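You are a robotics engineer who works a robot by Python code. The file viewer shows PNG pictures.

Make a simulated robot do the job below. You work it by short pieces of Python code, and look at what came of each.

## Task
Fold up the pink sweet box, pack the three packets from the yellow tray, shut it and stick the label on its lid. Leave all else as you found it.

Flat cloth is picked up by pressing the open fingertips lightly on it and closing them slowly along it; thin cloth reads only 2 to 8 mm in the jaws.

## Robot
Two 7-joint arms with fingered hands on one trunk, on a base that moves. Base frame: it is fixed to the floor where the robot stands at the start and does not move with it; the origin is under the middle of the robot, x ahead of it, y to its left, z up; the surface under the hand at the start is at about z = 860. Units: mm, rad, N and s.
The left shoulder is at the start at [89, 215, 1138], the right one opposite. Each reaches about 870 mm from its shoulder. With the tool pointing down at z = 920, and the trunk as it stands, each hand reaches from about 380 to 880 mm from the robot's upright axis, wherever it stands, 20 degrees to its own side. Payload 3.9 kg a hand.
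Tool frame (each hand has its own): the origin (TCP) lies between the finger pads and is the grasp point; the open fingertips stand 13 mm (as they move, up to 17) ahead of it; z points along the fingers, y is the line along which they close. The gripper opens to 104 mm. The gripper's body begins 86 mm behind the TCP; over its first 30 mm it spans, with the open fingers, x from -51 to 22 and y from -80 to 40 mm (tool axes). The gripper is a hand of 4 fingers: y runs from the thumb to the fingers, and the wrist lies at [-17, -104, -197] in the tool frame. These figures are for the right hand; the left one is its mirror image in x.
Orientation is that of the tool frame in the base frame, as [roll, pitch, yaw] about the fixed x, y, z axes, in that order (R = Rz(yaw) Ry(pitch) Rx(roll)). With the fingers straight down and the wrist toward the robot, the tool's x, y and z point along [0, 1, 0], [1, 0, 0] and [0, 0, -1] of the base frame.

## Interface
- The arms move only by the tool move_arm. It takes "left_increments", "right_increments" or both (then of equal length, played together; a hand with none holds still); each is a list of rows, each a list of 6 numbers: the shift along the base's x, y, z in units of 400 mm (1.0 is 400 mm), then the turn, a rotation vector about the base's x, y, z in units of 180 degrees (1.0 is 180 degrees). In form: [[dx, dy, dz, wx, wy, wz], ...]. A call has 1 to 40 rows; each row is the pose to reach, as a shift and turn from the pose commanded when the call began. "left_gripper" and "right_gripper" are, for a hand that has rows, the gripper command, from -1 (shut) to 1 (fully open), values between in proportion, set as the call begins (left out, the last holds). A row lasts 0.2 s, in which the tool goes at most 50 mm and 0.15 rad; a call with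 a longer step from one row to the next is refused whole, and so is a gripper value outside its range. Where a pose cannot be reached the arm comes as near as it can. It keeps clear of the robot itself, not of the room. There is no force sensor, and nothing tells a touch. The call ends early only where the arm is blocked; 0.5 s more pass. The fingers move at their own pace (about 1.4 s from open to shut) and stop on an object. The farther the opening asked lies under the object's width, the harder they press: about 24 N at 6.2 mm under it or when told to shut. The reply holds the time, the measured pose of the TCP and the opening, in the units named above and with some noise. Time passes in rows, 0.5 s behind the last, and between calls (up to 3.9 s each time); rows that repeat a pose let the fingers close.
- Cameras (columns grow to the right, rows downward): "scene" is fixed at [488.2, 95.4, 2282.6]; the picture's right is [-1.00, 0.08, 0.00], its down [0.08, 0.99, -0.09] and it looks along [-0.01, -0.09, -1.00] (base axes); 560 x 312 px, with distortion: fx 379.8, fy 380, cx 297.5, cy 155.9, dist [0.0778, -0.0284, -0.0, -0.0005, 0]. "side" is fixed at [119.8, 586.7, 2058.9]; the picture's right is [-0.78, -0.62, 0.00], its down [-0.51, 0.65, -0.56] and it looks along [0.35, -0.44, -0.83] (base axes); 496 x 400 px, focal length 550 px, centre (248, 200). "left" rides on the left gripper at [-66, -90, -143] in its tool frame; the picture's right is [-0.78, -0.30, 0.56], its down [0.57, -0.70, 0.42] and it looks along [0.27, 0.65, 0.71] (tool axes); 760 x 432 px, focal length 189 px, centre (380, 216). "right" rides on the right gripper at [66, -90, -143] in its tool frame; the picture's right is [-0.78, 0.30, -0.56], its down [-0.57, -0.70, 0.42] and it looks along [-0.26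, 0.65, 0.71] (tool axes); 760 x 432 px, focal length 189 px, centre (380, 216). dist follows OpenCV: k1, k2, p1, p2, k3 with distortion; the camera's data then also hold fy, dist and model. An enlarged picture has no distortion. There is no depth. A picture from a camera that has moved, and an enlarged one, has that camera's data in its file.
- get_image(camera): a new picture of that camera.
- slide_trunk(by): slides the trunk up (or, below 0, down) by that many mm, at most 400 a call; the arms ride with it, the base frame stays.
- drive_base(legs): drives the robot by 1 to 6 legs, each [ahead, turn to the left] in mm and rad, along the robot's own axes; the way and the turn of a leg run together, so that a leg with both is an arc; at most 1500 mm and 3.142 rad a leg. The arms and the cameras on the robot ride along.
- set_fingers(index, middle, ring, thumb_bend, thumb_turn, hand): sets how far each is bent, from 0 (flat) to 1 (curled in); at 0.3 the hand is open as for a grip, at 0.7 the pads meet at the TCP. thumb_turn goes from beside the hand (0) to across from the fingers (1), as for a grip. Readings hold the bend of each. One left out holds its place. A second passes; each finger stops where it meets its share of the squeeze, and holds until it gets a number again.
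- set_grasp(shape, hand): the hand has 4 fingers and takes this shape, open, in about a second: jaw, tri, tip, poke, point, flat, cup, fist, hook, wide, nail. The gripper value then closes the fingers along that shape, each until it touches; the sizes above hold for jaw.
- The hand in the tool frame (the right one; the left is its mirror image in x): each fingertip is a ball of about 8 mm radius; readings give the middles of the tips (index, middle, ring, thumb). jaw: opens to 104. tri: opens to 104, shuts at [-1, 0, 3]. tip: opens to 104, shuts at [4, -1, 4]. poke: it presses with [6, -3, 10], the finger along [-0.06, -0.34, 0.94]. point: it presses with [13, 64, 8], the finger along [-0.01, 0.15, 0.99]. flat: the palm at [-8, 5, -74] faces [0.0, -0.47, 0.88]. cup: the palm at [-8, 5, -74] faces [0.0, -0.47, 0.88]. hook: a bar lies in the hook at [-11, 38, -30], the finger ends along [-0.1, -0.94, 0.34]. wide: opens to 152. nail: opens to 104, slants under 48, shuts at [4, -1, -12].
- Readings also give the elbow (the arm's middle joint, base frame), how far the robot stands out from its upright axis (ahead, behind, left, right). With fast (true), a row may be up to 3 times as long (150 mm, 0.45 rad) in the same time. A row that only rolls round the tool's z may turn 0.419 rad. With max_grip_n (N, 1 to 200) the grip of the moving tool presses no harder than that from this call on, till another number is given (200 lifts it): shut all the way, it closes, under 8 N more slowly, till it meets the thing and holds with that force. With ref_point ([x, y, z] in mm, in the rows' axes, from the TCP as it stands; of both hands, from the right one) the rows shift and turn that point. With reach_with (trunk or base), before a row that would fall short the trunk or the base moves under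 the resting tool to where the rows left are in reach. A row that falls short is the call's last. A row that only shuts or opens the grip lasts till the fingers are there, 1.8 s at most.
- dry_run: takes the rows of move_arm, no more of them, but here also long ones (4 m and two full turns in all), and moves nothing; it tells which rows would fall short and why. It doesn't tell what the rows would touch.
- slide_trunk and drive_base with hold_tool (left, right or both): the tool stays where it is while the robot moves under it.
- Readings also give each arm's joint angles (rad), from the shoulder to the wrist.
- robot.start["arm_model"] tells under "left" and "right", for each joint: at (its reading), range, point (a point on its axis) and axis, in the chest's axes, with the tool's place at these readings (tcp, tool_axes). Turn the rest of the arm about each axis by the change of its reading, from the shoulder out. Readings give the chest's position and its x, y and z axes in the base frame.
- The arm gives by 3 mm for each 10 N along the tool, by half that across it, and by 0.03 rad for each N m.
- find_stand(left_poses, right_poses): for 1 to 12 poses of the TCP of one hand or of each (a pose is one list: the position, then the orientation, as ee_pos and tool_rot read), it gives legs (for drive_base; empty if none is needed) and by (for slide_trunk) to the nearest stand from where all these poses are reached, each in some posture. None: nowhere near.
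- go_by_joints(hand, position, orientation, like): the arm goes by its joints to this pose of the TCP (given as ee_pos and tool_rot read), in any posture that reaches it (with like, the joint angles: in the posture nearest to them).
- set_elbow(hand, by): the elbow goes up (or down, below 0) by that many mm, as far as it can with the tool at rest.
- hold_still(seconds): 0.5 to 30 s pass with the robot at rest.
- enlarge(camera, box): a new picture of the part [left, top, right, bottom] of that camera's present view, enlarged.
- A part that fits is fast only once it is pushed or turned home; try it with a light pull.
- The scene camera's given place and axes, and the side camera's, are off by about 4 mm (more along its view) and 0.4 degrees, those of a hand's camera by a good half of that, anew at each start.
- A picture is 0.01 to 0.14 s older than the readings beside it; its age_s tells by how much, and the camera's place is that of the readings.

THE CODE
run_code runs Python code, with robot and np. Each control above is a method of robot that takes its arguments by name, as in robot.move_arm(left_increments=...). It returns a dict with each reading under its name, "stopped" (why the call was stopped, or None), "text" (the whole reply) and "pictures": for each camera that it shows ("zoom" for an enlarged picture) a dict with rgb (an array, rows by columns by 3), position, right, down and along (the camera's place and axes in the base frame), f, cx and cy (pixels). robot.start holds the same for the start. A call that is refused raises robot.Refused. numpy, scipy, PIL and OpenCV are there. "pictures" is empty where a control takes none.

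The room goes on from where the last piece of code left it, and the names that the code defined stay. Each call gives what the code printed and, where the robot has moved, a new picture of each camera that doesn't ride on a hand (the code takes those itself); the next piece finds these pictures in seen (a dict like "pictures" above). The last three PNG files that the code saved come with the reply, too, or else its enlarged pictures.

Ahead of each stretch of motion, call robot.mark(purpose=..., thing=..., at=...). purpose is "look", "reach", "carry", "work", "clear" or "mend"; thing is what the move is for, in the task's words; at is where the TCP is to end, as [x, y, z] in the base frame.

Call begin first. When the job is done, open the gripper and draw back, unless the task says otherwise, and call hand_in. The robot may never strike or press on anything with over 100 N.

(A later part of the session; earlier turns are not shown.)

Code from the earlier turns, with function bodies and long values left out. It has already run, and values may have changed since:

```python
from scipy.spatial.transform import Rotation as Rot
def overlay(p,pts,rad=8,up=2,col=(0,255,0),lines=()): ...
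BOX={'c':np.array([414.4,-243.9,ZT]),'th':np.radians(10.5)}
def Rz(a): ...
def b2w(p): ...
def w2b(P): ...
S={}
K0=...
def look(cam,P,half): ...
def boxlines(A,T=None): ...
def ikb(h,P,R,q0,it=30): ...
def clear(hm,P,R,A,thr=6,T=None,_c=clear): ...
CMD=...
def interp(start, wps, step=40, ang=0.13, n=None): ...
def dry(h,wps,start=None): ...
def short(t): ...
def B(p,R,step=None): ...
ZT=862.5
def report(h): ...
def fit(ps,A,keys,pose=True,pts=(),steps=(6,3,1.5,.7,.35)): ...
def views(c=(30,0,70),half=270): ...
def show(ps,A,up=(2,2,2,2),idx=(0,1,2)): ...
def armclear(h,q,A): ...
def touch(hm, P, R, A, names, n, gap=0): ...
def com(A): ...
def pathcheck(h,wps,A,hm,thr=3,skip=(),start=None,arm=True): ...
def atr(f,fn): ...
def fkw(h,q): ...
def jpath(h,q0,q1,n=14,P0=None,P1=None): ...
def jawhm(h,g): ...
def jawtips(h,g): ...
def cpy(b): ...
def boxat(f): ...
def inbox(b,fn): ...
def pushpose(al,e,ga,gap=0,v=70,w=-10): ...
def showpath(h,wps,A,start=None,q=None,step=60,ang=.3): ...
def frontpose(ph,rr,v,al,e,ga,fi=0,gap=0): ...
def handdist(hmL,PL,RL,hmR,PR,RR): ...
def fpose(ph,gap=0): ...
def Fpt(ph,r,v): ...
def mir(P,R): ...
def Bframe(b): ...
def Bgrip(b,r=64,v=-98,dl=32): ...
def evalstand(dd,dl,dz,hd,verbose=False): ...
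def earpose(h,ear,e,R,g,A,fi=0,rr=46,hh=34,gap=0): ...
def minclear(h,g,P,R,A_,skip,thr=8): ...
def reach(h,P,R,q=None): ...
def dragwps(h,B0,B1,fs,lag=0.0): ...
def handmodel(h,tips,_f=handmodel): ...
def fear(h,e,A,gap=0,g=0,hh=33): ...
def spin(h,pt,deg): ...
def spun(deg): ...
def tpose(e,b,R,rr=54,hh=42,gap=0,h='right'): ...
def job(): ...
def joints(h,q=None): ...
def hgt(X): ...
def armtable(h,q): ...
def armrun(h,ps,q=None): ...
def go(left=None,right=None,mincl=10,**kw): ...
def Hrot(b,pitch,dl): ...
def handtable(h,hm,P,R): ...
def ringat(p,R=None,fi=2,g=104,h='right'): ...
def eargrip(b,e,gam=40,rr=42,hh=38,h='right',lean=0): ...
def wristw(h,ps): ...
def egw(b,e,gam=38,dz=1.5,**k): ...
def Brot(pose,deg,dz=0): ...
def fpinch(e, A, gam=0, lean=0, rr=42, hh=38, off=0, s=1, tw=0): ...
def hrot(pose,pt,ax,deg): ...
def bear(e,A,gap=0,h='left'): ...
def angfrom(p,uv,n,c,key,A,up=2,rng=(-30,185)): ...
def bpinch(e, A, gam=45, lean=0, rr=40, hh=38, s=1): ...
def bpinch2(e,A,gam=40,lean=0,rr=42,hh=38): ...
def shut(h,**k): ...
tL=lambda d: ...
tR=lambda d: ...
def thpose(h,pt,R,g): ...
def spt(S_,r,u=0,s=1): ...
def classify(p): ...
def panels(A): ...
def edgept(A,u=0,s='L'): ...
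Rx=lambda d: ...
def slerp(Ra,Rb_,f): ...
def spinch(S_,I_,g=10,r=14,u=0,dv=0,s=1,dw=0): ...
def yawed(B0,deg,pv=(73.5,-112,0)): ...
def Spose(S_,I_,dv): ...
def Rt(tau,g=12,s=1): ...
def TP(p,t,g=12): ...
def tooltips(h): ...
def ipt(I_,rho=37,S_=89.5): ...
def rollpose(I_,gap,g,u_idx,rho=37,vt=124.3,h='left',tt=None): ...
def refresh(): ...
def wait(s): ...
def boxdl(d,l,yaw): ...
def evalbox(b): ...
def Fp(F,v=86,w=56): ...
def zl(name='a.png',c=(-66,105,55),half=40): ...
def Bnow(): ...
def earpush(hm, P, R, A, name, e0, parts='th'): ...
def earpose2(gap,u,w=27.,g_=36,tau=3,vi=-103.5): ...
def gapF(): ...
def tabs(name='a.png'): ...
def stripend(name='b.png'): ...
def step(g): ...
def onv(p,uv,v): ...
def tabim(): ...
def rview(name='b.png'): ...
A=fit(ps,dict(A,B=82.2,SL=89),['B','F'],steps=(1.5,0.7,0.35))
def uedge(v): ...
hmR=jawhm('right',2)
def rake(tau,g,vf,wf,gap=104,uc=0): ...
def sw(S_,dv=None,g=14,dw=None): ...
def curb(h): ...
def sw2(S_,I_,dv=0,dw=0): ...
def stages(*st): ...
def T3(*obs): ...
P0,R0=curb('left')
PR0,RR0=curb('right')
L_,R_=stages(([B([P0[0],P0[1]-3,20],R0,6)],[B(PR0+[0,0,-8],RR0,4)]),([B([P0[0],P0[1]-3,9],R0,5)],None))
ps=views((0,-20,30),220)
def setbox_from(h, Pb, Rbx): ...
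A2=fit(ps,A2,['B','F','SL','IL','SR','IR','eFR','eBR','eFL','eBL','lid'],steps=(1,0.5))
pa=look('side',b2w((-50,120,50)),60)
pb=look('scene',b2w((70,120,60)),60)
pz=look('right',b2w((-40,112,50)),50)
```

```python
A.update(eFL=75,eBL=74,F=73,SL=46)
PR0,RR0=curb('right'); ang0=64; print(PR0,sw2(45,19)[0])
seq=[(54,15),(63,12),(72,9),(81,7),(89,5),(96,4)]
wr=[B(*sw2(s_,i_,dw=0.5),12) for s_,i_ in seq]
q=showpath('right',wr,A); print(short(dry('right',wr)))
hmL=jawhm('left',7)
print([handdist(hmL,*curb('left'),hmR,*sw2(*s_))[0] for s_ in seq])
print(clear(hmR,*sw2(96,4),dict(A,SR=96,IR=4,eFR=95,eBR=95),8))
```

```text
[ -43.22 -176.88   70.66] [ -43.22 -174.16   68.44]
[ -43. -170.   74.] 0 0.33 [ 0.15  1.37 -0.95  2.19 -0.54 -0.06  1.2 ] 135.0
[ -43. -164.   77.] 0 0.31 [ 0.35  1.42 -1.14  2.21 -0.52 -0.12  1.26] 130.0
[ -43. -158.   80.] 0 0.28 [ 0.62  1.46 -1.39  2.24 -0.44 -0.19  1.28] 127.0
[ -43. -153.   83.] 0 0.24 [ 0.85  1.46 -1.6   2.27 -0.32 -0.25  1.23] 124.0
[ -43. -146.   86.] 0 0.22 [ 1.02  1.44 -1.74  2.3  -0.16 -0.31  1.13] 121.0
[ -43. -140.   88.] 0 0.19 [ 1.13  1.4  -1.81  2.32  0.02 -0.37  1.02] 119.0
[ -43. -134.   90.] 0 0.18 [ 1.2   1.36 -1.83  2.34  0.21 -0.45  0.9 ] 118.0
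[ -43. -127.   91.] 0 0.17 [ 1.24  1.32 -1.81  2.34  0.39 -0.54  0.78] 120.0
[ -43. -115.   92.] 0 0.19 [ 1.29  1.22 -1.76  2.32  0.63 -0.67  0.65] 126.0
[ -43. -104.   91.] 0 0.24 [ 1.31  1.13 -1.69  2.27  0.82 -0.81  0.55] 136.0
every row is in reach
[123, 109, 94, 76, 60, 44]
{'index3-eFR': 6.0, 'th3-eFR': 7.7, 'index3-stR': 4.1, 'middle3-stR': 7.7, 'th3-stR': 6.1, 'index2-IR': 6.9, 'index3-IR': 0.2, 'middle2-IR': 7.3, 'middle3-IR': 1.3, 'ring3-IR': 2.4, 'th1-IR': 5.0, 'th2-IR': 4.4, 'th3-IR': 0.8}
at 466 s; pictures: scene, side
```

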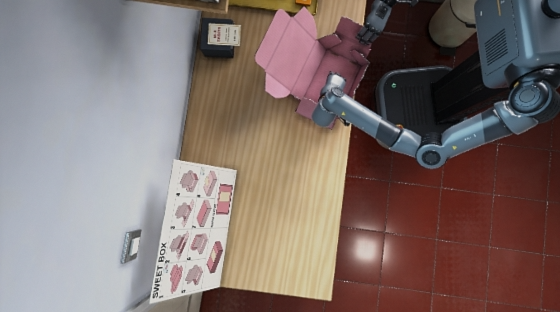

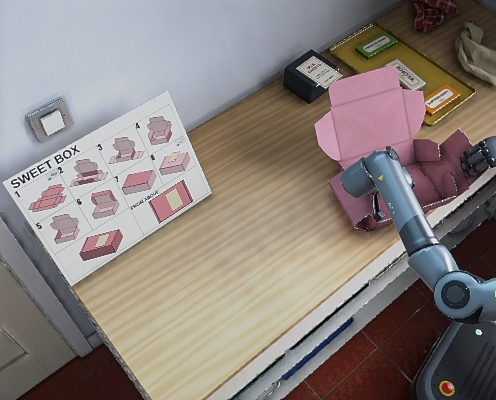

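```python
go(right=wr)
report('left')
ps=views((20,-40,40),220)
A2=fit(ps,dict(A,SR=94,IR=4,eFR=92,eBR=92,B=48),['B','F','SR','IR','eFR','eBR'],steps=(2,1,0.5))
show(ps,A2,idx=(0,1,2))
```

```text
right arm over table 252 margin 0.17
t 468.6 rows 10
right tcp [ -44.4 -106.4   91.8] err [-1.2 -2.1  0.5] [-0.3 -0.1 -0.1] gap 0.0 tips [[-50.6, -102.7, 86.5], [-33.2, -101.0, 89.5], [-15.4, -100.7, 97.2], [-44.9, -114.8, 91.3]] q [ 1.61  1.09 -2.01  2.27  0.77 -0.64  0.74]
left tcp [-16.1   7.   15.9] err [-1.5 -1.6  6.9] [-0.2  0.  -0.3] gap 6.2 tips [[-23.2, -4.9, 13.5], [-4.3, -3.3, 15.6], [15.0, -3.4, 21.5], [-16.0, 17.1, 10.4]] q [ 0.76  0.48 -0.72  1.28  1.69 -1.38 -1.54]
{'B': 46.0, 'lid': 1.0, 'wL': 14.9, 'wR': 0, 'tuck': 0, 'SL': 46, 'SR': 91.5, 'F': 67.5, 'eFL': 75, 'eFR': 100.0, 'eBR': 96.0, 'eBL': 74, 'IL': 91.5, 'roll': 0, 'pitch': 0.0, 'IR': 7.5, 'rollL': 0} shift [1.8 1.1 0. ] dth -0.1 edge u -94.3
at 469 s; pictures: scene, side, a.png, b.png, c.png
```

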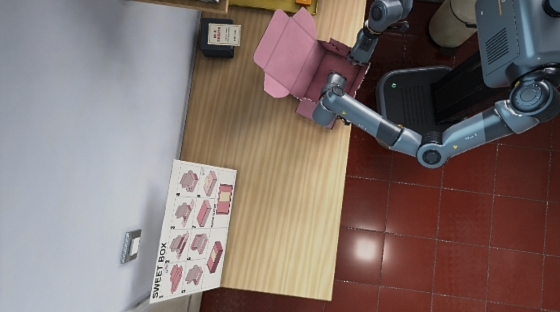

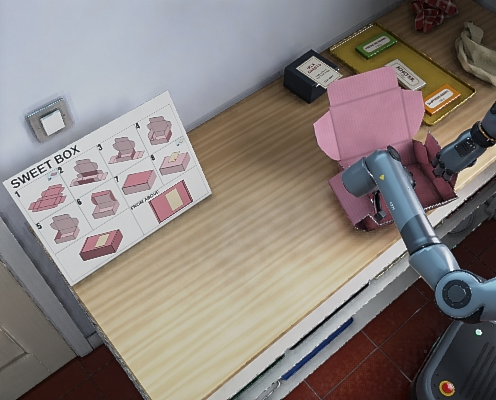

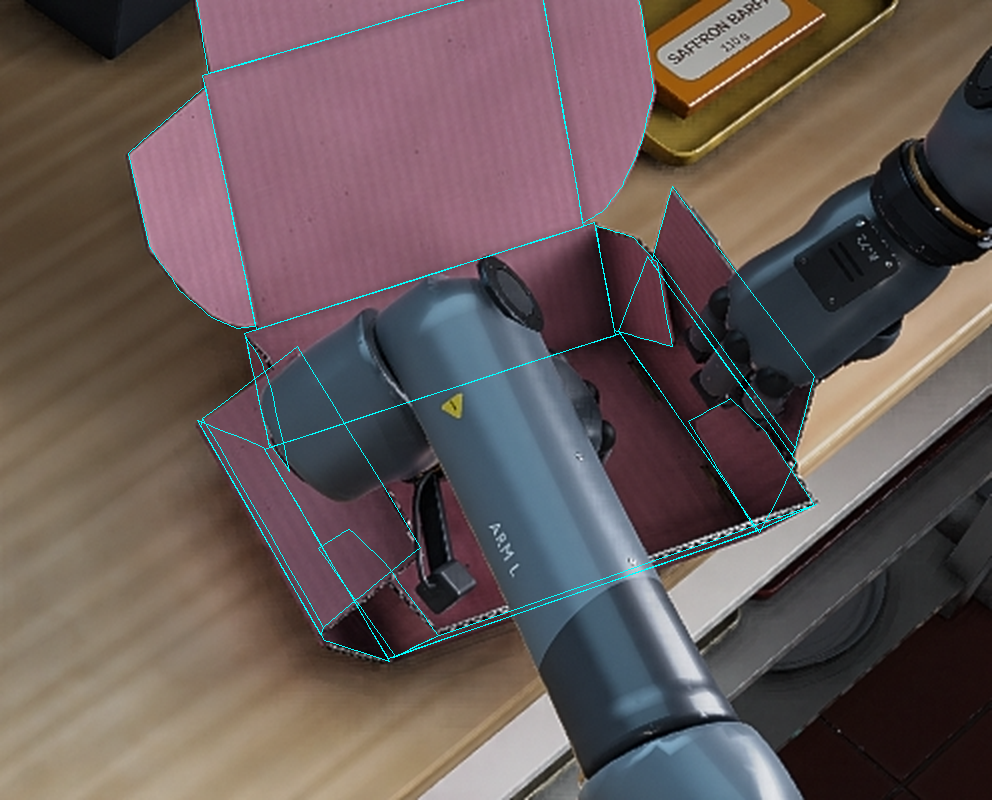

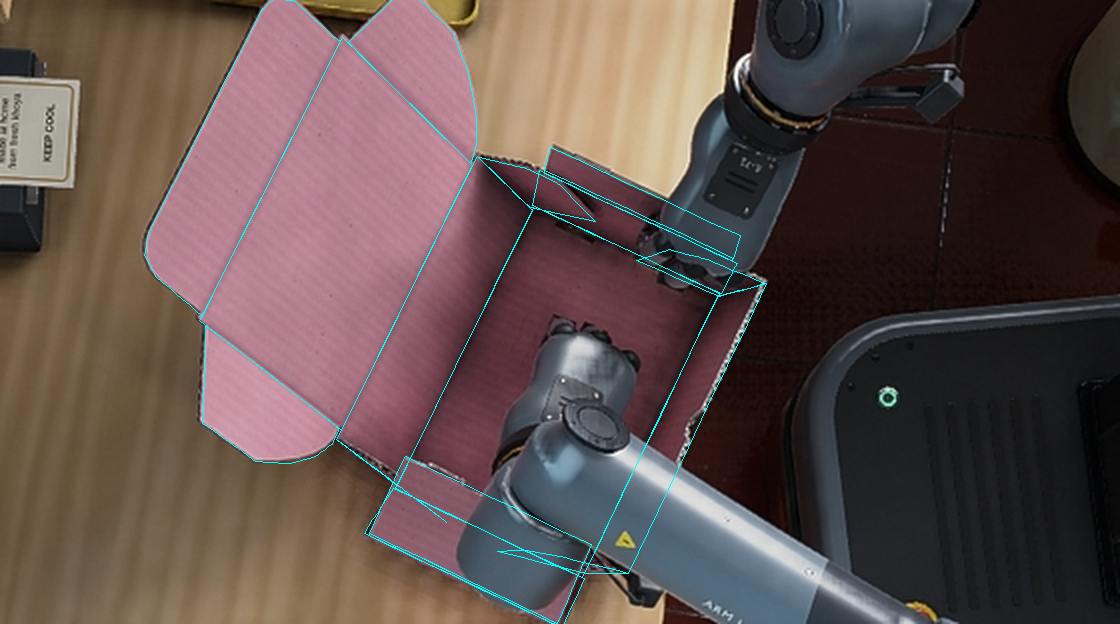

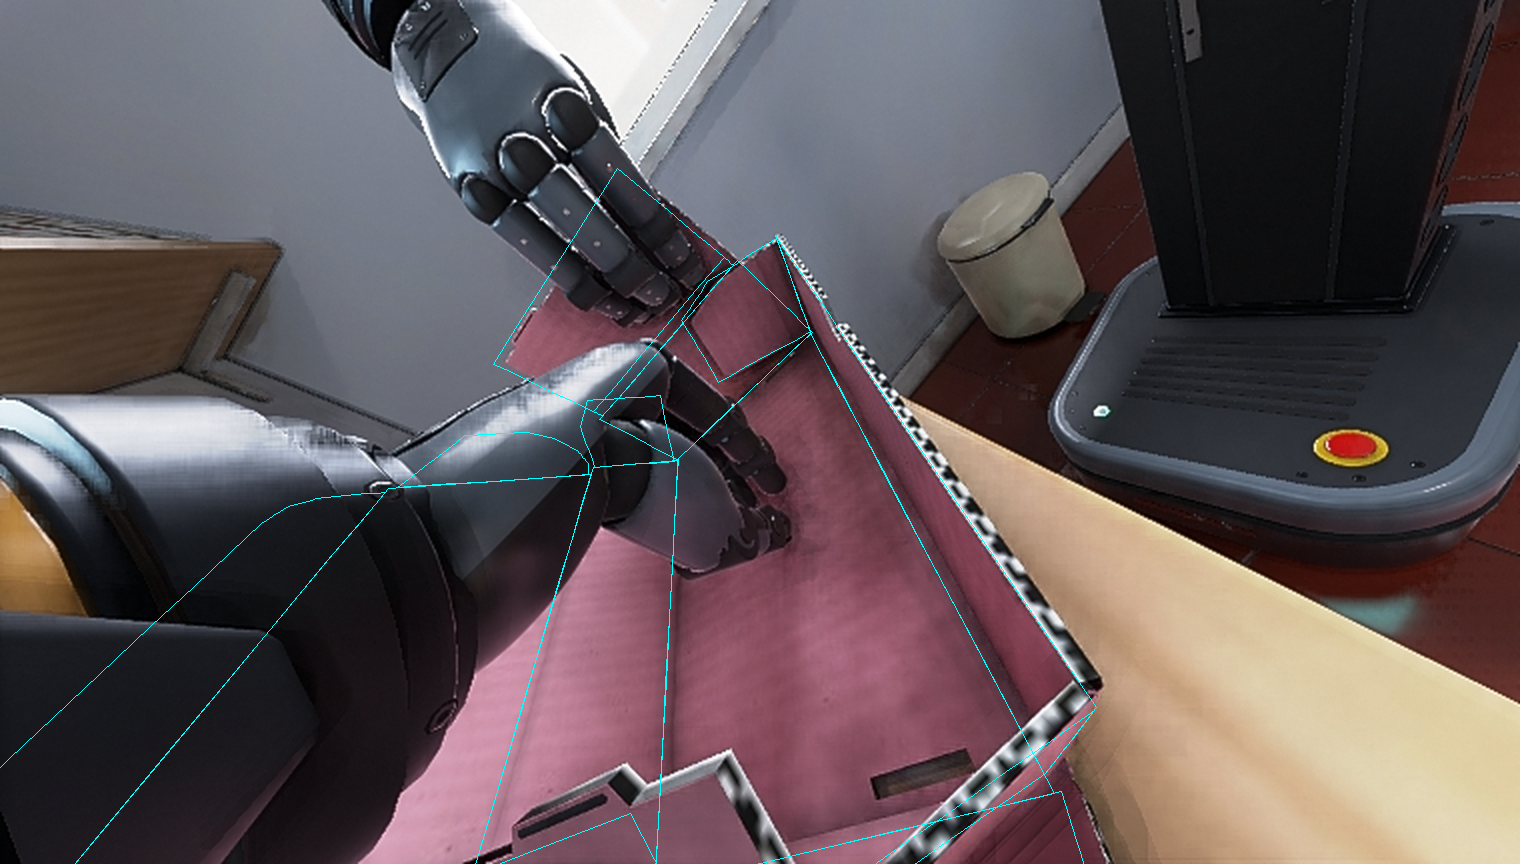

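```python
A.update(A2)
```

```text
at 469 s; pictures: none, as the robot has not moved
```

```python
def lidpinch(b,s=178,v=-104,phi=20,lean=0,off=0,back=0):
    b=np.radians(b); a=np.array([np.cos(b),0,np.sin(b)]); n=np.array([-np.sin(b),0,np.cos(b)]); sg=-np.sign(v); ph=np.radians(phi)
    z=np.array([0,sg,0])*np.cos(ph)-a*np.sin(ph); y=-n; R=np.stack([np.cross(y,z),y,z],1)
    P=np.array([73.5,v,1])+a*s+n*off-z*back
    return P,Rot.from_rotvec(R[:,0]*np.radians(lean)).as_matrix()@R
qh=np.array([-0.4,0.99,-0.45,2.06,-0.52,0.34,0.86])
hm30=jawhm('right',30)
for phi in (10,25,40):
  for b in (46,68,88):
    P,R=lidpinch(b,phi=phi); best=None
    for q0 in (qh,np.array([0.3,0.3,-0.3,1.3,-1.2,1.0,0.3]),np.array([0.5,0.5,-0.5,1.4,0.3,-0.8,-0.8]),np.array([0.5,0.5,-0.5,1.4,1.3,1,0])):
        q,e,m,el=ikb('right',P,R,q0,60)
        if e<3 and (best is None or m>best[1]): best=(q,m)
    A_=dict(A,B=b,SR=47,IR=8,eFR=70,eBR=70)
    print(phi,b,P.round(),None if best is None else (best[0].round(2),round(best[1],2),armtable('right',best[0]),armclear('right',best[0],A_)),{k:v for k,v in clear(hmR,P,R,A_,15).items() if 'lid' not in k and ('wR' not in k or 'palm' in k)})
print(set(hmR[0]))
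```

```text
10 46 [ 197. -104.  129.] (array([ 0.35,  0.8 , -0.38,  1.36, -1.62,  0.6 , -1.77]), np.float64(1.15), 138, 119.0) {}
10 68 [ 140. -104.  166.] (array([ 0.19,  0.9 , -0.36,  1.72, -2.06,  0.36, -1.53]), np.float64(0.79), 170, 110.0) {}
10 88 [  80. -104.  179.] (array([-0.13,  0.46, -0.39,  2.07,  0.02, -0.36,  1.85]), np.float64(0.44), 154, 57.0) {}
25 46 [ 197. -104.  129.] (array([ 0.5 ,  0.84, -0.44,  1.26, -1.61,  0.85, -1.87]), np.float64(1.13), 148, 136.0) {}
25 68 [ 140. -104.  166.] (array([ 0.15,  0.24, -0.09,  1.98,  0.52, -1.11,  1.41]), np.float64(0.53), 209, 126.0) {}
25 88 [  80. -104.  179.] (array([-0.02,  0.62, -0.44,  2.16,  0.06, -0.68,  1.85]), np.float64(0.35), 204, 89.0) {}
40 46 [ 197. -104.  129.] (array([ 1.19,  1.16, -1.41,  1.54,  1.88, -0.62,  1.55]), np.float64(0.98), 203, 142.0) {}
40 68 [ 140. -104.  166.] (array([ 0.29,  0.31, -0.13,  1.94,  0.51, -1.35,  1.38]), np.float64(0.58), 223, 138.0) {}
40 88 [  80. -104.  179.] (array([ 0.04,  0.23, -0.3 ,  2.19,  0.09, -1.15,  1.31]), np.float64(0.32), 245, 123.0) {}
{'cam', 'brk', 'ring2', 'middle1', 'ring3', 'index3', 'th1', 'th2', 'middle2', 'wrist', 'ring', 'middle3', 'th3', 'index1', 'palm', 'ring1', 'index2'}
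at 469 s; pictures: none, as the robot has not moved
```

```python
PR0,RR0=curb('right'); A_=dict(A,SR=47,IR=8,eFR=68,eBR=65)
phi=30
Rv=Rt(8,14,-1)
wa=[B([-40,-128,98],slerp(RR0,Rv,.5),12),B([-32,-152,108],Rv,12),B([-20,-165,135],Rv,20)]
Pq,Rq=lidpinch(46.5,phi=phi,back=85); Pg,Rg=lidpinch(46.5,phi=phi)
wb=[B([70,-200,175],slerp(Rv,Rq,.5),40),B(Pq+[-8,-8,5],Rq,40),B(Pq,Rq,20)]
wc=[B(Pg,Rg,15)]
q=showpath('right',wa+wb+wc+[B(*lidpinch(b,phi=phi)) for b in (56,66,76,86)],A_)
pathcheck('right',wb,A_,jawhm('right',60),thr=12,start=wa[-1][:2]); pathcheck('right',wc,A_,jawhm('right',36),thr=8,start=wb[-1][:2])
print(short(dry('right',wa+wb+wc+[B(*lidpinch(b,phi=phi)) for b in (56,66,76,86)])))
print(Pq,[handdist(hmL,*curb('left'),jawhm('right',100),w2b(P),Rz(-BOX['th'])@R)[0] for P,R in interp(CMD['right'],wa+wb,40,.3)])
```

```text
[ -43. -113.   94.] 0 0.21 [ 1.41  1.17 -1.84  2.3   0.7  -0.69  0.68] 130.0
[ -42. -120.   96.] 0 0.18 [ 1.27  1.24 -1.73  2.33  0.62 -0.7   0.66] 130.0
[ -40. -128.   98.] 0 0.15 [ 1.16  1.29 -1.67  2.36  0.53 -0.67  0.67] 130.0
[ -37. -136.  101.] 0 0.13 [ 1.08  1.35 -1.62  2.38  0.45 -0.63  0.69] 132.0
[ -35. -144.  105.] 0 0.11 [ 1.01  1.4  -1.58  2.4   0.35 -0.57  0.73] 135.0
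[ -32. -152.  108.] 0 0.11 [ 0.94  1.45 -1.55  2.41  0.23 -0.51  0.8 ] 139.0
[ -26. -159.  122.] 0 0.08 [ 0.99  1.51 -1.58  2.43  0.28 -0.48  0.78] 152.0
[ -20. -165.  135.] 0 0.06 [ 1.05  1.56 -1.6   2.46  0.34 -0.45  0.75] 166.0
[   3. -174.  145.] 0 0.09 [ 1.08  1.62 -1.58  2.42  0.54 -0.39  0.88] 179.0
[  25. -183.  155.] 0 0.13 [ 1.1   1.66 -1.55  2.38  0.79 -0.34  0.96] 194.0
[  48. -191.  165.] 0 0.18 [ 1.12  1.69 -1.52  2.34  1.08 -0.33  0.99] 208.0
[  70. -200.  175.] 0 0.24 [ 1.13  1.71 -1.48  2.28  1.38 -0.34  1.01] 223.0
[ 107. -196.  173.] 0 0.38 [ 1.12  1.65 -1.43  2.13  1.62 -0.37  1.06] 221.0
[ 144. -193.  170.] 0 0.53 [ 1.08  1.58 -1.37  1.98  1.81 -0.42  1.14] 218.0
[ 180. -189.  168.] 0 0.68 [ 1.03  1.5  -1.29  1.83  1.93 -0.49  1.28] 220.0
[ 217. -186.  166.] 0 0.83 [ 0.97  1.41 -1.19  1.68  1.99 -0.57  1.46] 217.0
[ 225. -178.  161.] 0 0.88 [ 0.92  1.36 -1.12  1.63  1.94 -0.6   1.47] 207.0
[ 220. -165.  156.] 0 0.87 [ 0.89  1.32 -1.08  1.64  1.87 -0.6   1.53] 195.0
[ 216. -153.  151.] 0 0.86 [ 0.87  1.29 -1.07  1.65  1.8  -0.59  1.59] 184.0
[ 211. -141.  146.] 0 0.86 [ 0.86  1.26 -1.06  1.65  1.74 -0.59  1.64] 172.0
[ 206. -129.  140.] 0 0.86 [ 0.86  1.23 -1.06  1.66  1.68 -0.58  1.69] 161.0
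[ 201. -116.  135.] 0 0.86 [ 0.85  1.2  -1.06  1.65  1.62 -0.58  1.73] 150.0
[ 196. -104.  130.] 0 0.86 [ 0.85  1.16 -1.06  1.65  1.56 -0.57  1.78] 139.0
[ 173. -104.  149.] 0 0.67 [ 0.78  1.24 -1.07  1.85  1.13 -0.48  2.09] 131.0
[ 146. -104.  164.] 0 0.53 [ 0.53  1.2  -0.85  1.99  0.7  -0.57  2.23] 124.0
[ 117. -104.  174.] 0 0.42 [ 0.29  1.04 -0.64  2.09  0.39 -0.69  2.18] 115.0
[  86. -104.  179.] 0 0.34 [ 0.11  0.86 -0.55  2.17  0.1  -0.74  2.06] 100.0
right clear: {'th3-IR': (10.4, 0.0)} | every row is in reach
right clear: {} | every row is in reach
every row is in reach
[ 225.28 -177.61  160.95] [25, 34, 43, 52, 60, 69, 79, 88, 102, 122, 149, 178, 205, 220, 229, 248, 246]
at 469 s; pictures: scene, side
```

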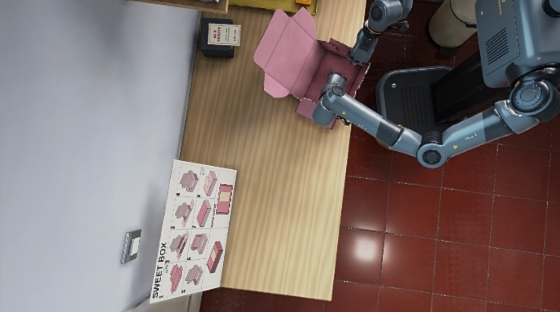

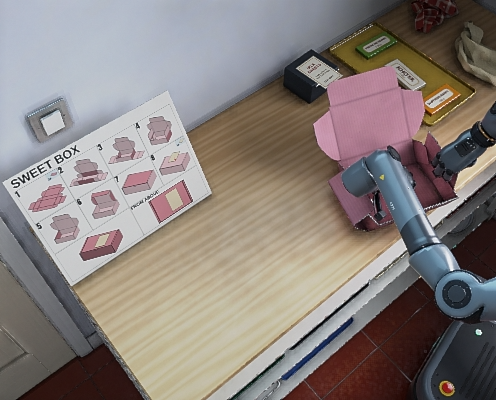

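```python
wa=[B([-36,-128,98],slerp(RR0,Rv,.5),10),B([-20,-152,108],Rv,10),B([0,-168,133],Rv,20)]
robot.mark(purpose='reach',thing='lid of the pink sweet box, to hold the back wall upright',at=[float(x) for x in b2w(Pg)])
go(right=wa,rg=85)
go(right=wb,rg=40)
ps=views((60,-40,60),240)
A2=fit(ps,dict(A_),['B','F','SR','IR','eFR','eBR','lid','wR'],steps=(2,1,0.5))
show(ps,A2,idx=(0,1,3))
```

```text
right arm over table 255 margin 0.11
t 471.7 rows 9
right tcp [  -2.3 -166.3  132.6] err [-2.3  1.7 -0.4] [-0.2  0.2 -0. ] gap 84.9 tips [[-11.3, -115.6, 133.4], [9.7, -116.1, 138.2], [30.8, -117.7, 147.0], [-0.7, -217.5, 122.8]] q [ 1.31  1.56 -1.89  2.39  0.25 -0.35  0.88]
right arm over table 211 margin 0.14
t 476.4 rows 21
right tcp [ 225.2 -178.5  159.7] err [-0.1 -0.9 -1.2] [ 0.3  0.3 -0.1] gap 40.1 tips [[249.7, -170.3, 144.7], [237.4, -180.7, 131.9], [225.7, -194.0, 119.9], [202.7, -176.3, 178.6]] q [ 1.42  1.37 -1.75  1.58  2.42 -0.45  1.2 ]
{'B': 46.0, 'lid': 0.0, 'wL': 14.9, 'wR': -2.0, 'tuck': 0, 'SL': 46, 'SR': 37.0, 'F': 69.5, 'eFL': 75, 'eFR': 64.5, 'eBR': 61.0, 'eBL': 74, 'IL': 91.5, 'roll': 0, 'pitch': 0.0, 'IR': 11.0, 'rollL': 0} shift [-1.   0.9  0. ] dth 0.3 edge u -93.7
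at 476 s; pictures: scene, side, a.png, b.png, c.png
```

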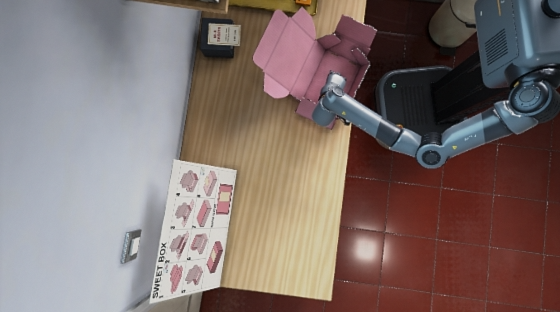

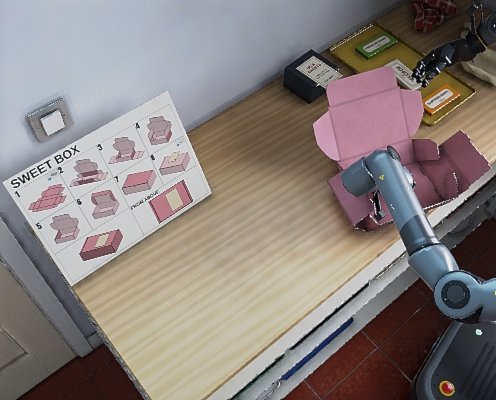

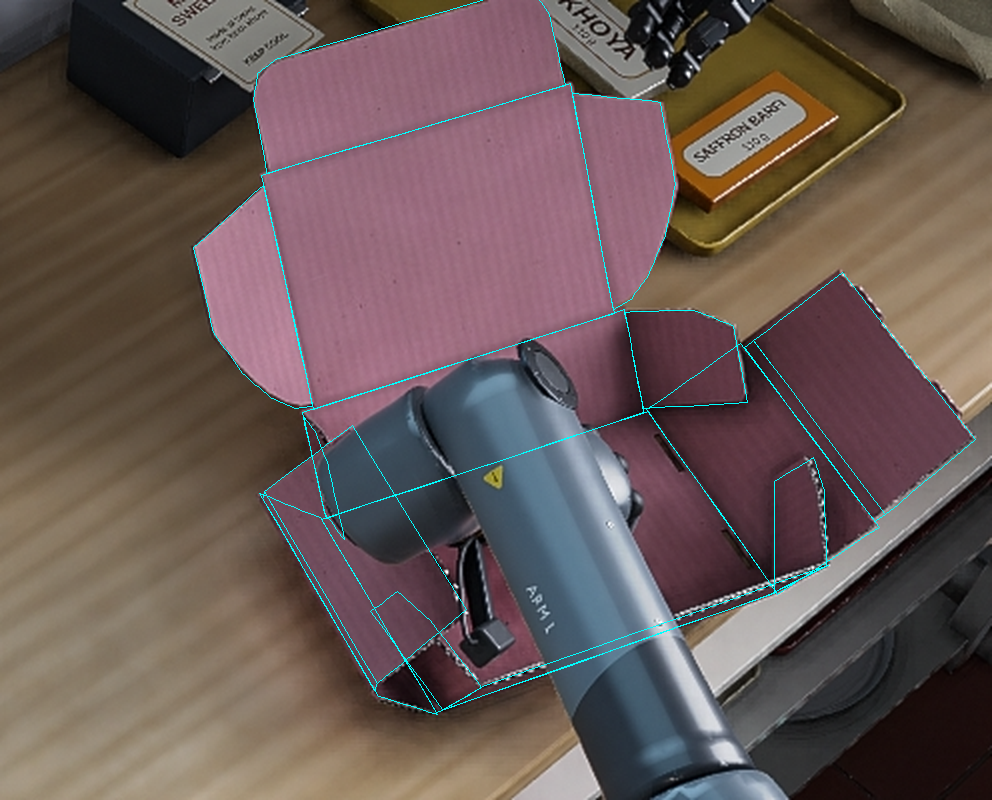

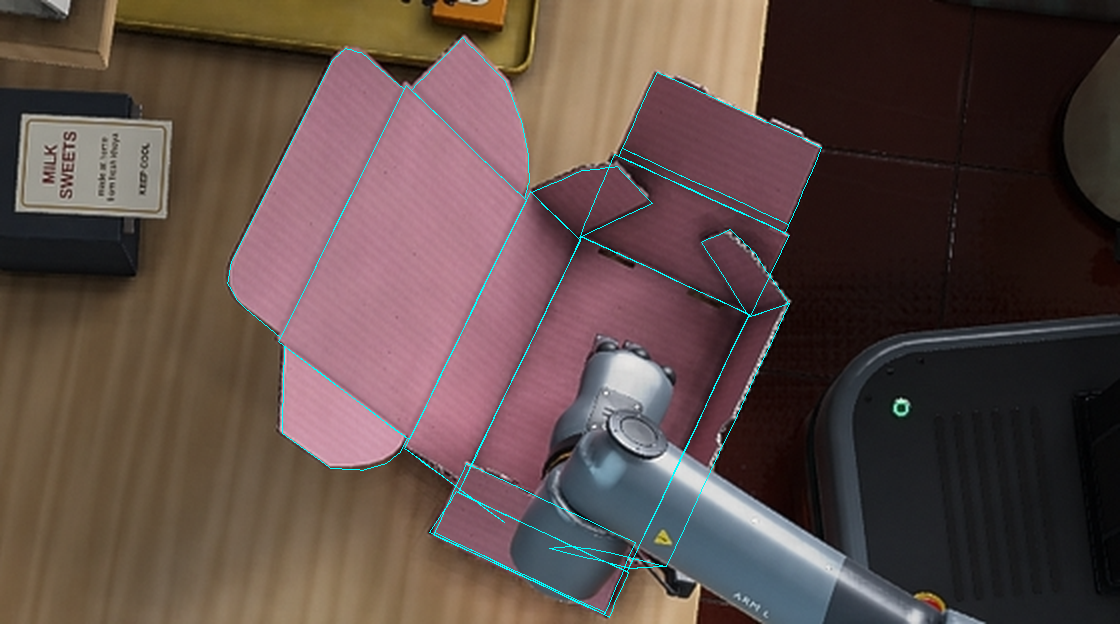

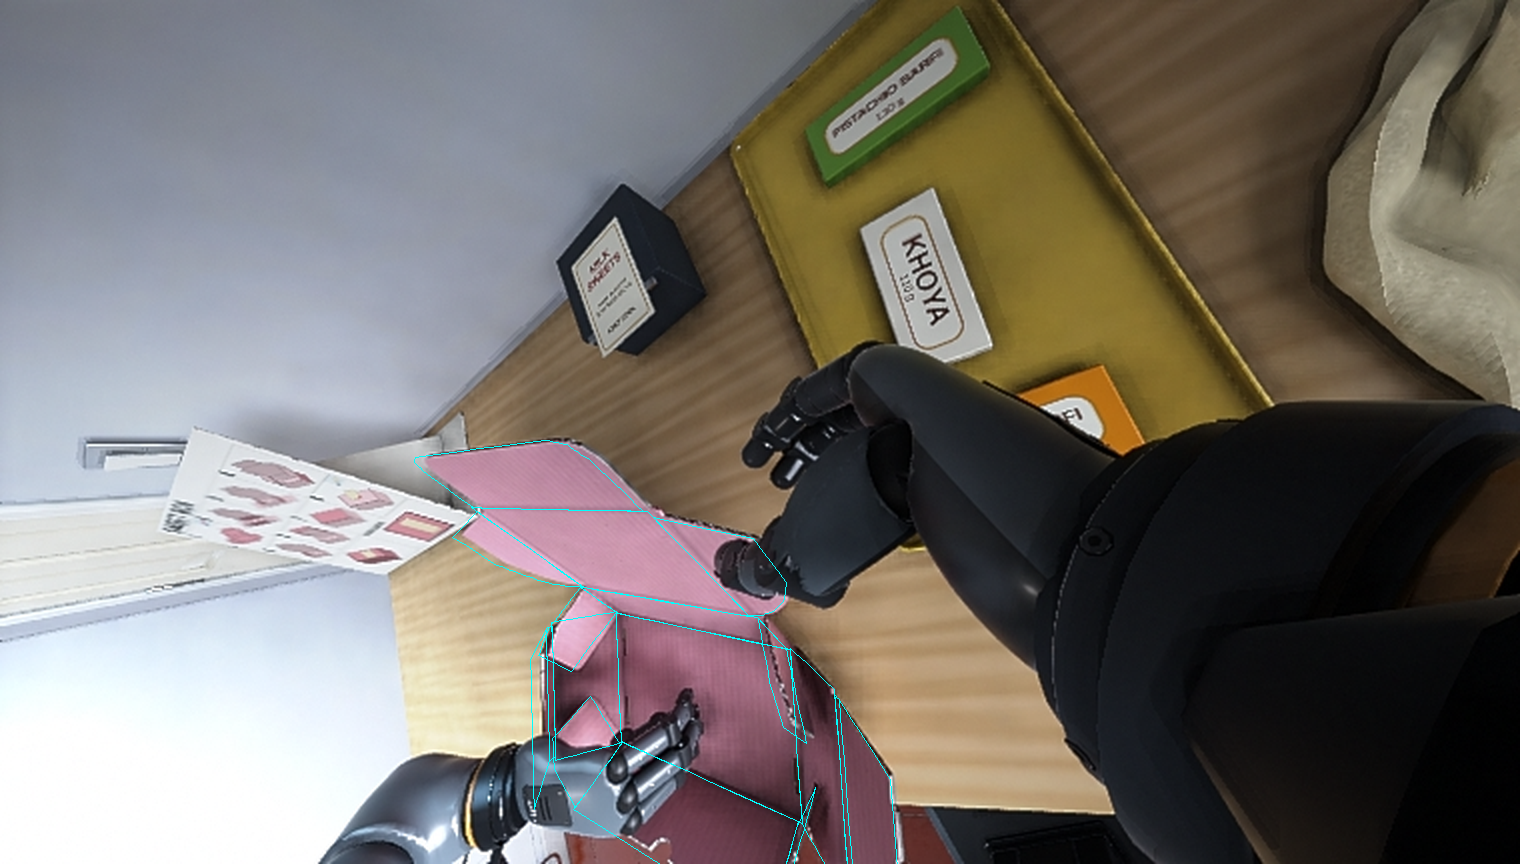

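```python
A.update(A2)
K0['trayR1']=ps[3]; K0['trayR1z']=look('right',np.array([560,-740,ZT+20]),150); K0['labR1']=look('right',np.array([700,-505,ZT+70]),80)
Pg,Rg=lidpinch(46,phi=phi)
wr=[B(*lidpinch(b,phi=phi),12) for b in (54,62,70)]
print(short(dry('right',[B(Pg,Rg,15)]+wr)))
go(right=[B(Pg,Rg,15)])
robot.mark(purpose='work',thing='lid of the pink sweet box, to hold the back wall upright',at=[float(x) for x in wr[-1][0]])
shut('right')
go(right=wr)
ps=views((40,0,60),240)
A2=fit(ps,dict(A,B=69),['B','F','SR','IR','eFR','eBR','lid','wR','SL','IL','eBL'],steps=(2,1,0.5))
show(ps,A2,idx=(0,1,3))
```

```text
every row is in reach
right arm over table 183 margin 0.63
t 478.0 rows 6
right tcp [ 197.7 -104.9  127.7] err [ 0.5 -0.9 -1.3] [ 0.2  0.  -0.5] gap 40.1 tips [[222.2, -96.9, 112.6], [209.7, -107.3, 99.8], [197.8, -120.5, 88.0], [175.3, -102.6, 146.7]] q [ 1.51  1.16 -1.91  1.58  2.35 -0.26  1.38]
right tcp [ 197.7 -105.   126.9] err [ 0.6 -1.  -2.1] [0.1 0.1 0.1] gap 0.0 tips [[205.8, -99.3, 125.8], [194.8, -106.8, 114.4], [183.9, -119.3, 104.5], [191.3, -103.6, 131.9]] q [ 1.5   1.16 -1.89  1.57  2.35 -0.27  1.37]
right arm over table 186 margin 0.01
t 482.5 rows 9
right tcp [ 135.1 -105.   167.3] err [ 0.8 -1.  -1. ] [ 0.1 -0.1 -0.1] gap 0.0 tips [[143.0, -99.3, 169.6], [137.5, -106.8, 154.6], [131.1, -120.4, 141.3], [127.2, -103.6, 169.2]] q [ 2.09  0.97 -2.56  1.99  2.79  0.43  1.05]
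{'B': 69.0, 'lid': 1.0, 'wL': 14.9, 'wR': 2.5, 'tuck': 0, 'SL': 44.0, 'SR': 35.0, 'F': 69.5, 'eFL': 75, 'eFR': 68.0, 'eBR': 65.0, 'eBL': 84.0, 'IL': 98.5, 'roll': 0, 'pitch': 0.0, 'IR': -0.5, 'rollL': 0} shift [-0.4 -1.   0. ] dth -0.2 edge u -92.9
at 482 s; pictures: scene, side, a.png, b.png, c.png
```

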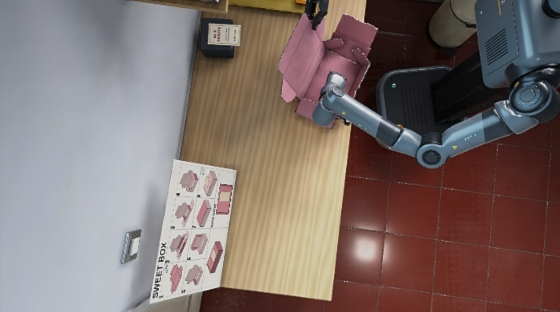

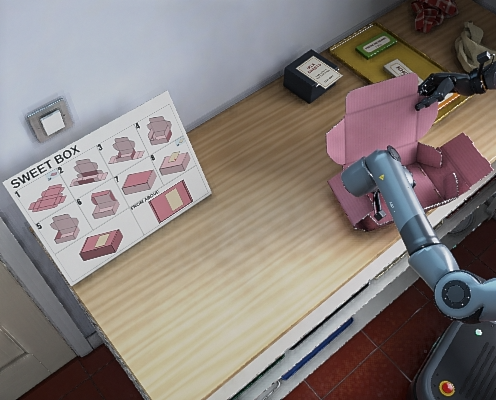

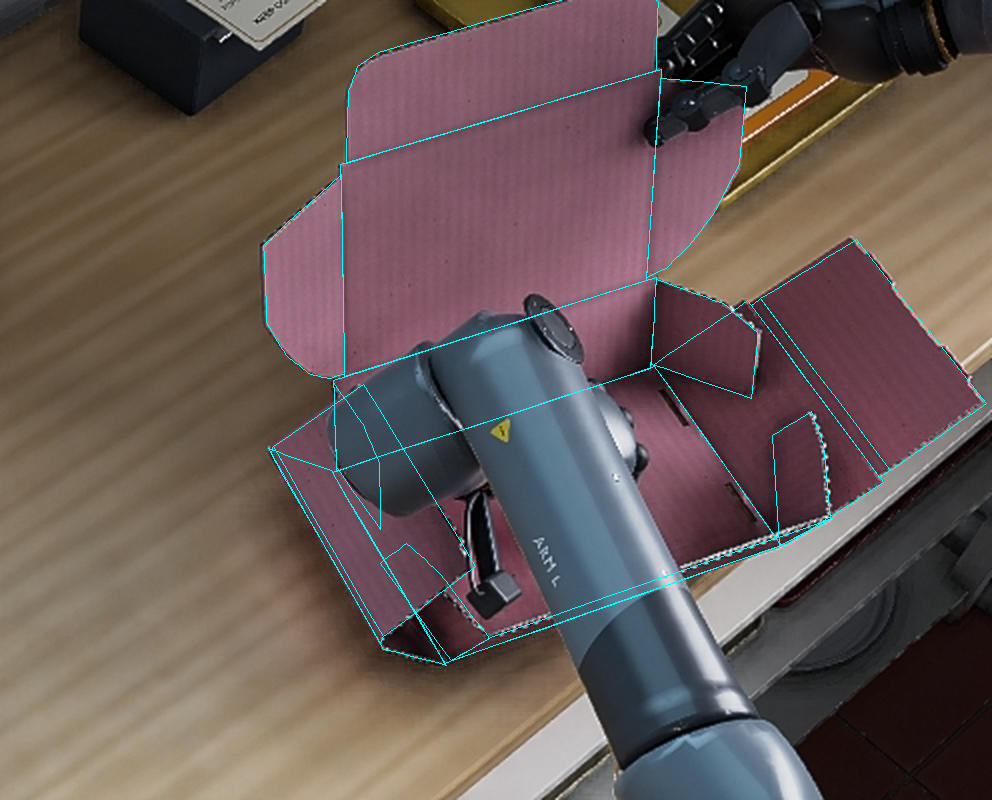

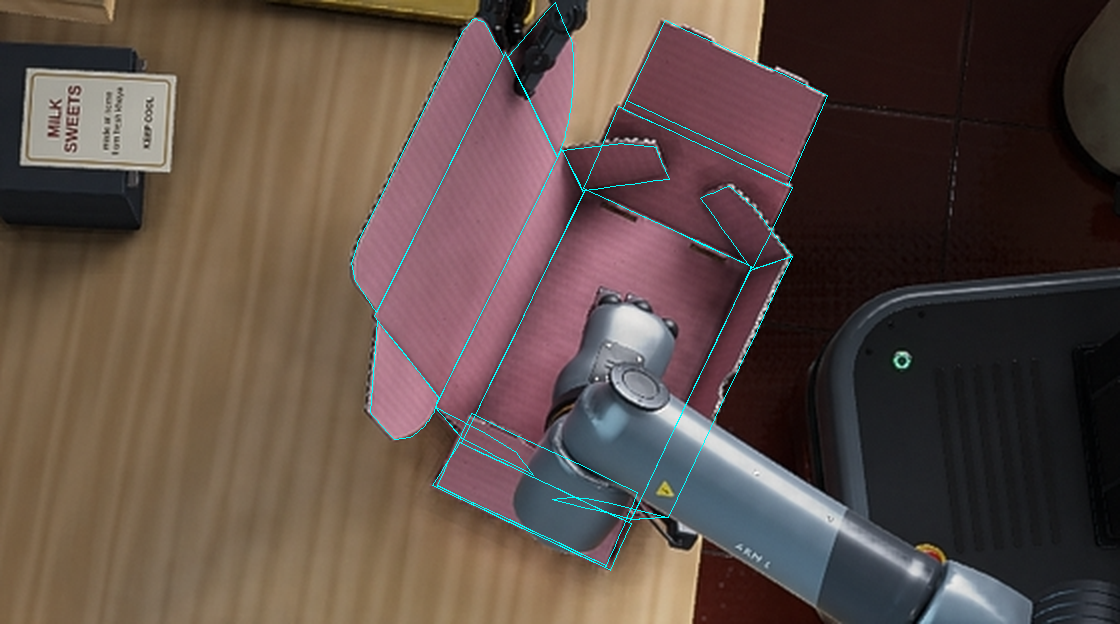

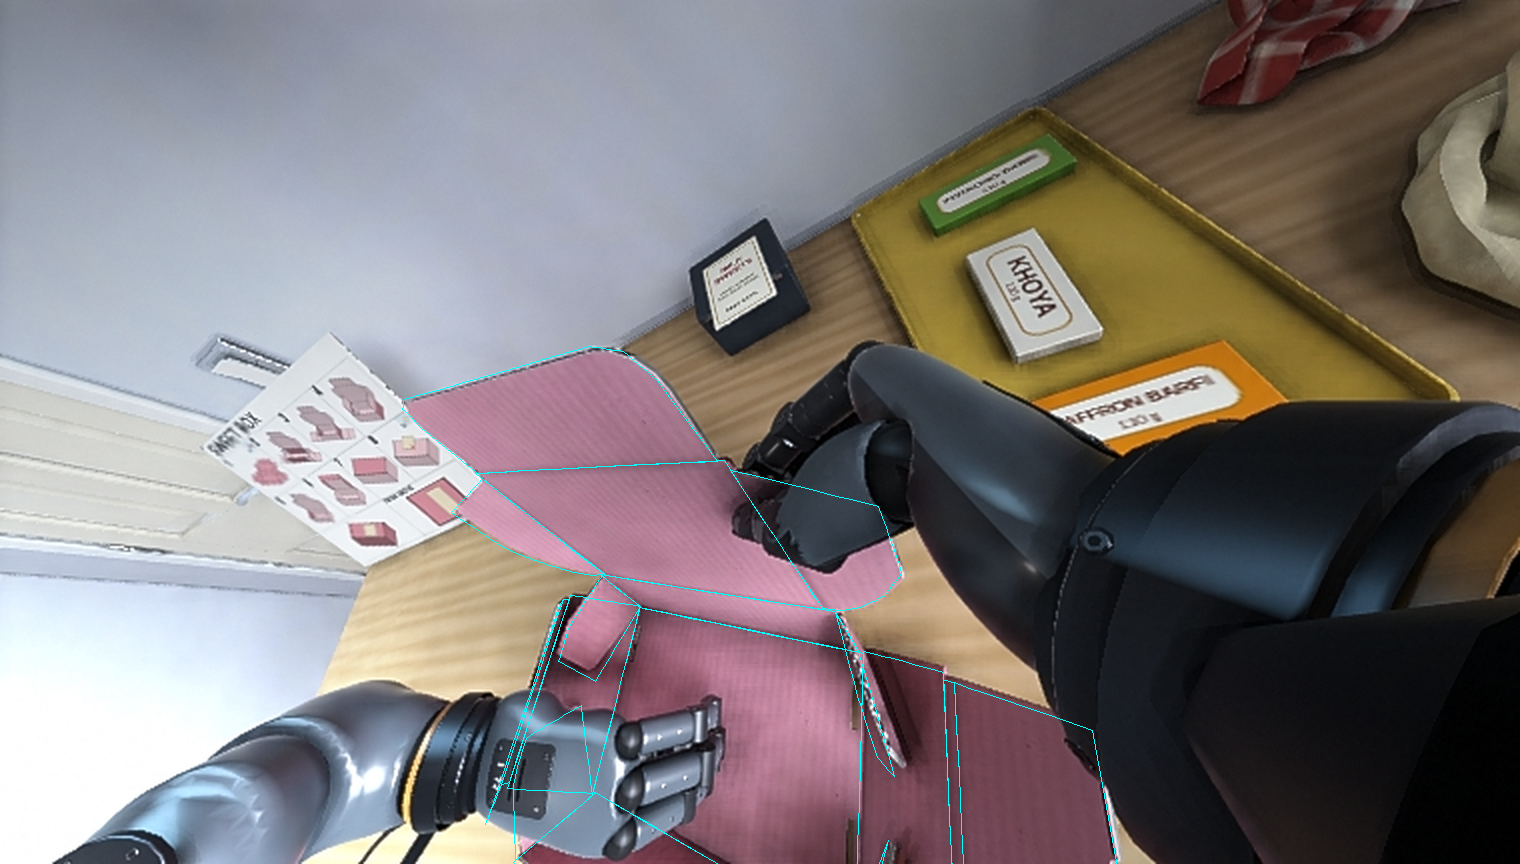

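```python
A.update(B=69,SL=45,IL=93,SR=36,IR=8,eFR=65,eBR=62,eBL=74,eFL=73,F=70,lid=1,wR=1)
PR0,RR0=curb('right')
def lidmove(db,tw=0,push=0,base=None,b0=70):
    P,R=Brot(base or (PR0,RR0),db); b=np.radians(b0+db)
    return P-np.array([np.cos(b),0,np.sin(b)])*push,Rot.from_rotvec([0,-np.radians(tw),0]).as_matrix()@R
for db,tw in ((5,5),(10,5),(16,5)):
    print(db,short(dry('right',[B(*lidmove(db,tw,3))])))
showpath('right',[B(*lidmove(5,5,3)),B(*lidmove(16,5,3))],A)
hmO=jawhm('left',100); UT=12
def thumbon(S_,tau,gap,r=50,g=12,I_=93,gapc=0,Bv=75):
    R=Rt(tau,g,1); P,_=thpose('left',spt(S_,r,UT),R,gap); hm=jawhm('left',gap)
    i=[k for k,n in enumerate(hm[0]) if n.startswith('th')]; hmt=([hm[0][k] for k in i],hm[1][i],hm[2][i])
    A_=dict(A,SL=S_,IL=I_,B=Bv)
    P=touch(hmt,P,R,A_,['SL','stL'],np.array([0,1.,0]),gapc)
    return P,R,A_
for S_,tau,gap in ((45,42,100),(55,42,100),(65,42,100),(75,42,90),(83,40,80),(89,38,70)):
    P,R,A_=thumbon(S_,tau,gap); hm=jawhm('left',gap); q,e,m,el=ikb('left',P,R,np.array(S['left_joint angles']),60)
    print(S_,P.round(),(P+R@jawtips('left',gap)[3]).round(),clear(hm,P,R,A_,8),'ik',round(e),round(m,2),armtable('left',q),armclear('left',q,A_))
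```

```text
5 every row is in reach
10 right hand would fall short: row 2 (row 2: joint 3, 5 at its end (1 is at the shoulder); short by 9.0 mm and 0.07 rad; another posture of the arm reaches the last pose; w
16 right hand would fall short: row 2 (row 2: joint 3, 5 at its end (1 is at the shoulder); short by 26.0 mm and 0.175 rad; another posture of the arm reaches the last pose;
[ 120. -103.  170.] 2 0.0 [ 2.1   0.93 -2.57  2.07  2.86  0.65  0.88] 147.0
[  86. -103.  176.] 214 0.0 [ 2.28  0.52 -2.57  2.21  2.86  1.1   1.14] 151.0
45 [ 12. 122.  69.] [ 12. 165.  30.] {'th2-SL': 0.0, 'th3-SL': 1.1, 'th2-stL': 0.0, 'th3-stL': 1.1, 'th2-IL': 2.3, 'th3-IL': 4.5} ik 56 0.05 104 153.0
55 [ 12. 113.  76.] [ 12. 155.  37.] {'th2-SL': 0.0, 'th3-SL': 1.4, 'th2-stL': 0.0, 'th3-stL': 1.4, 'th2-IL': 3.7, 'th3-IL': 5.9} ik 47 0.06 107 153.0
65 [ 12. 103.  82.] [ 12. 145.  42.] {'th3-eBL': 4.8, 'th2-SL': 0.0, 'th3-SL': 0.5, 'th2-stL': 0.0, 'th3-stL': 1.5, 'th2-IL': 4.6, 'th3-IL': 6.8} ik 37 0.07 108 154.0
75 [12. 98. 83.] [ 12. 137.  47.] {'th3-eBL': -2.3, 'th2-SL': 7.4, 'th3-SL': 0.0, 'th2-stL': 7.4, 'th3-stL': 7.4} ik 34 0.08 108 154.0
83 [12. 94. 82.] [ 12. 130.  50.] {'th3-eBL': -4.3, 'th3-SL': 0.0} ik 27 0.1 110 145.0
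89 [12. 92. 79.] [ 12. 125.  51.] {'th2-eBL': 6.7, 'th3-eBL': -1.6, 'th3-SL': 0.1} ik 22 0.13 110 139.0
at 482 s; pictures: scene, side
```

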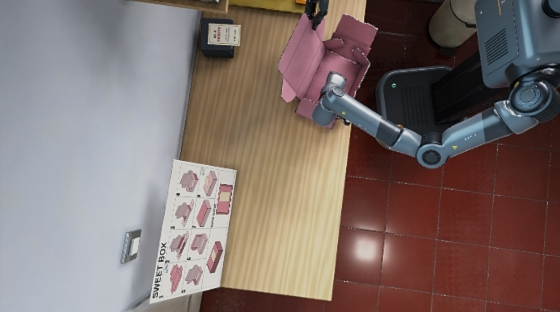

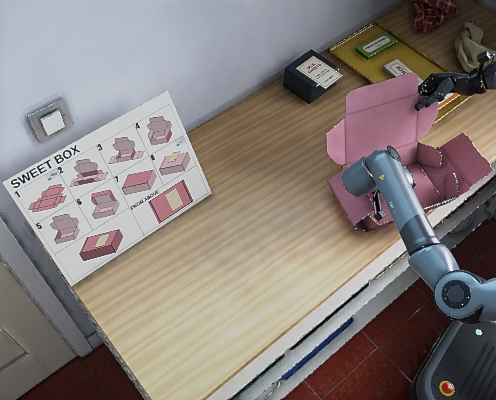

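```python
print(dry('right',[B(*lidmove(12,5,3))]))
print(S['robot x, y, heading'],S['chest position'],S['trunk travel left (down, up)'],S['right_elbow'],S['left_elbow'])
qL=np.array(S['left_joint angles'])
for g in (12,22,32):
  for tau in (20,30,40):
    o=[]
    for S_,gap in ((45,100),(89,70)):
        P,R,A_=thumbon(S_,tau,gap,g=g); q,e,m,el=ikb('left',P,R,qL,60); o.append((round(e),round(m,2),round(q[3],2),round(q[5],2),armtable('left',q)))
    print(g,tau,o)
for g in (11,20):
    q,e,m,el=ikb('left',np.array([16,112,17.]),Rt(-3,g),qL,60); print(g,round(e),round(m,2),q.round(2))
```

```text
right hand would fall short: row 2 (row 2: joint 3, 5 at its end (1 is at the shoulder); short by 13.0 mm and 0.105 rad; another posture of the arm reaches the last pose; with reach_with the robot looks for a place from which the rows are in reach)
right fingertips at the last pose, as now bent (base frame): [[362.0, -433.0, 1040.0], [357.0, -439.0, 1024.0], [349.0, -449.0, 1009.0], [348.0, -429.0, 1035.0]]
[-236.2, -309.4, 0.01] [-236.9, -309.4, 1271.5] [-723.0, 217.0] [71.5, -652.6, 1441.8] [59.9, 5.1, 1102.1]
12 20 [(3, np.float64(0.28), np.float64(0.31), np.float64(-1.7), 121), (0, np.float64(0.45), np.float64(0.86), np.float64(-1.56), 137)]
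12 30 [(28, np.float64(0.18), np.float64(0.48), np.float64(-1.82), 115), (1, np.float64(0.22), np.float64(0.33), np.float64(-1.79), 119)]
12 40 [(51, np.float64(0.07), np.float64(0.48), np.float64(-1.93), 106), (27, np.float64(0.11), np.float64(0.48), np.float64(-1.9), 108)]
22 20 [(0, np.float64(0.5), np.float64(0.87), np.float64(-1.51), 101), (0, np.float64(0.56), np.float64(1.11), np.float64(-1.44), 118)]
22 30 [(0, np.float64(0.32), np.float64(0.46), np.float64(-1.69), 86), (0, np.float64(0.44), np.float64(0.89), np.float64(-1.56), 101)]
22 40 [(25, np.float64(0.17), np.float64(0.57), np.float64(-1.84), 80), (0, np.float64(0.27), np.float64(0.48), np.float64(-1.74), 81)]
32 20 [(0, np.float64(0.59), np.float64(1.08), np.float64(-1.42), 79), (0, np.float64(0.66), np.float64(1.28), np.float64(-1.35), 96)]
32 30 [(0, np.float64(0.47), np.float64(0.87), np.float64(-1.54), 66), (0, np.float64(0.55), np.float64(1.11), np.float64(-1.46), 80)]
32 40 [(0, np.float64(0.31), np.float64(0.49), np.float64(-1.7), 51), (0, np.float64(0.43), np.float64(0.9), np.float64(-1.58), 63)]
11 0 0.66 [ 0.97  0.52 -0.87  1.03  1.66 -1.35 -1.71]
20 0 0.75 [ 0.84  0.59 -0.78  1.22  1.59 -1.25 -1.75]
at 482 s; pictures: scene, side
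```

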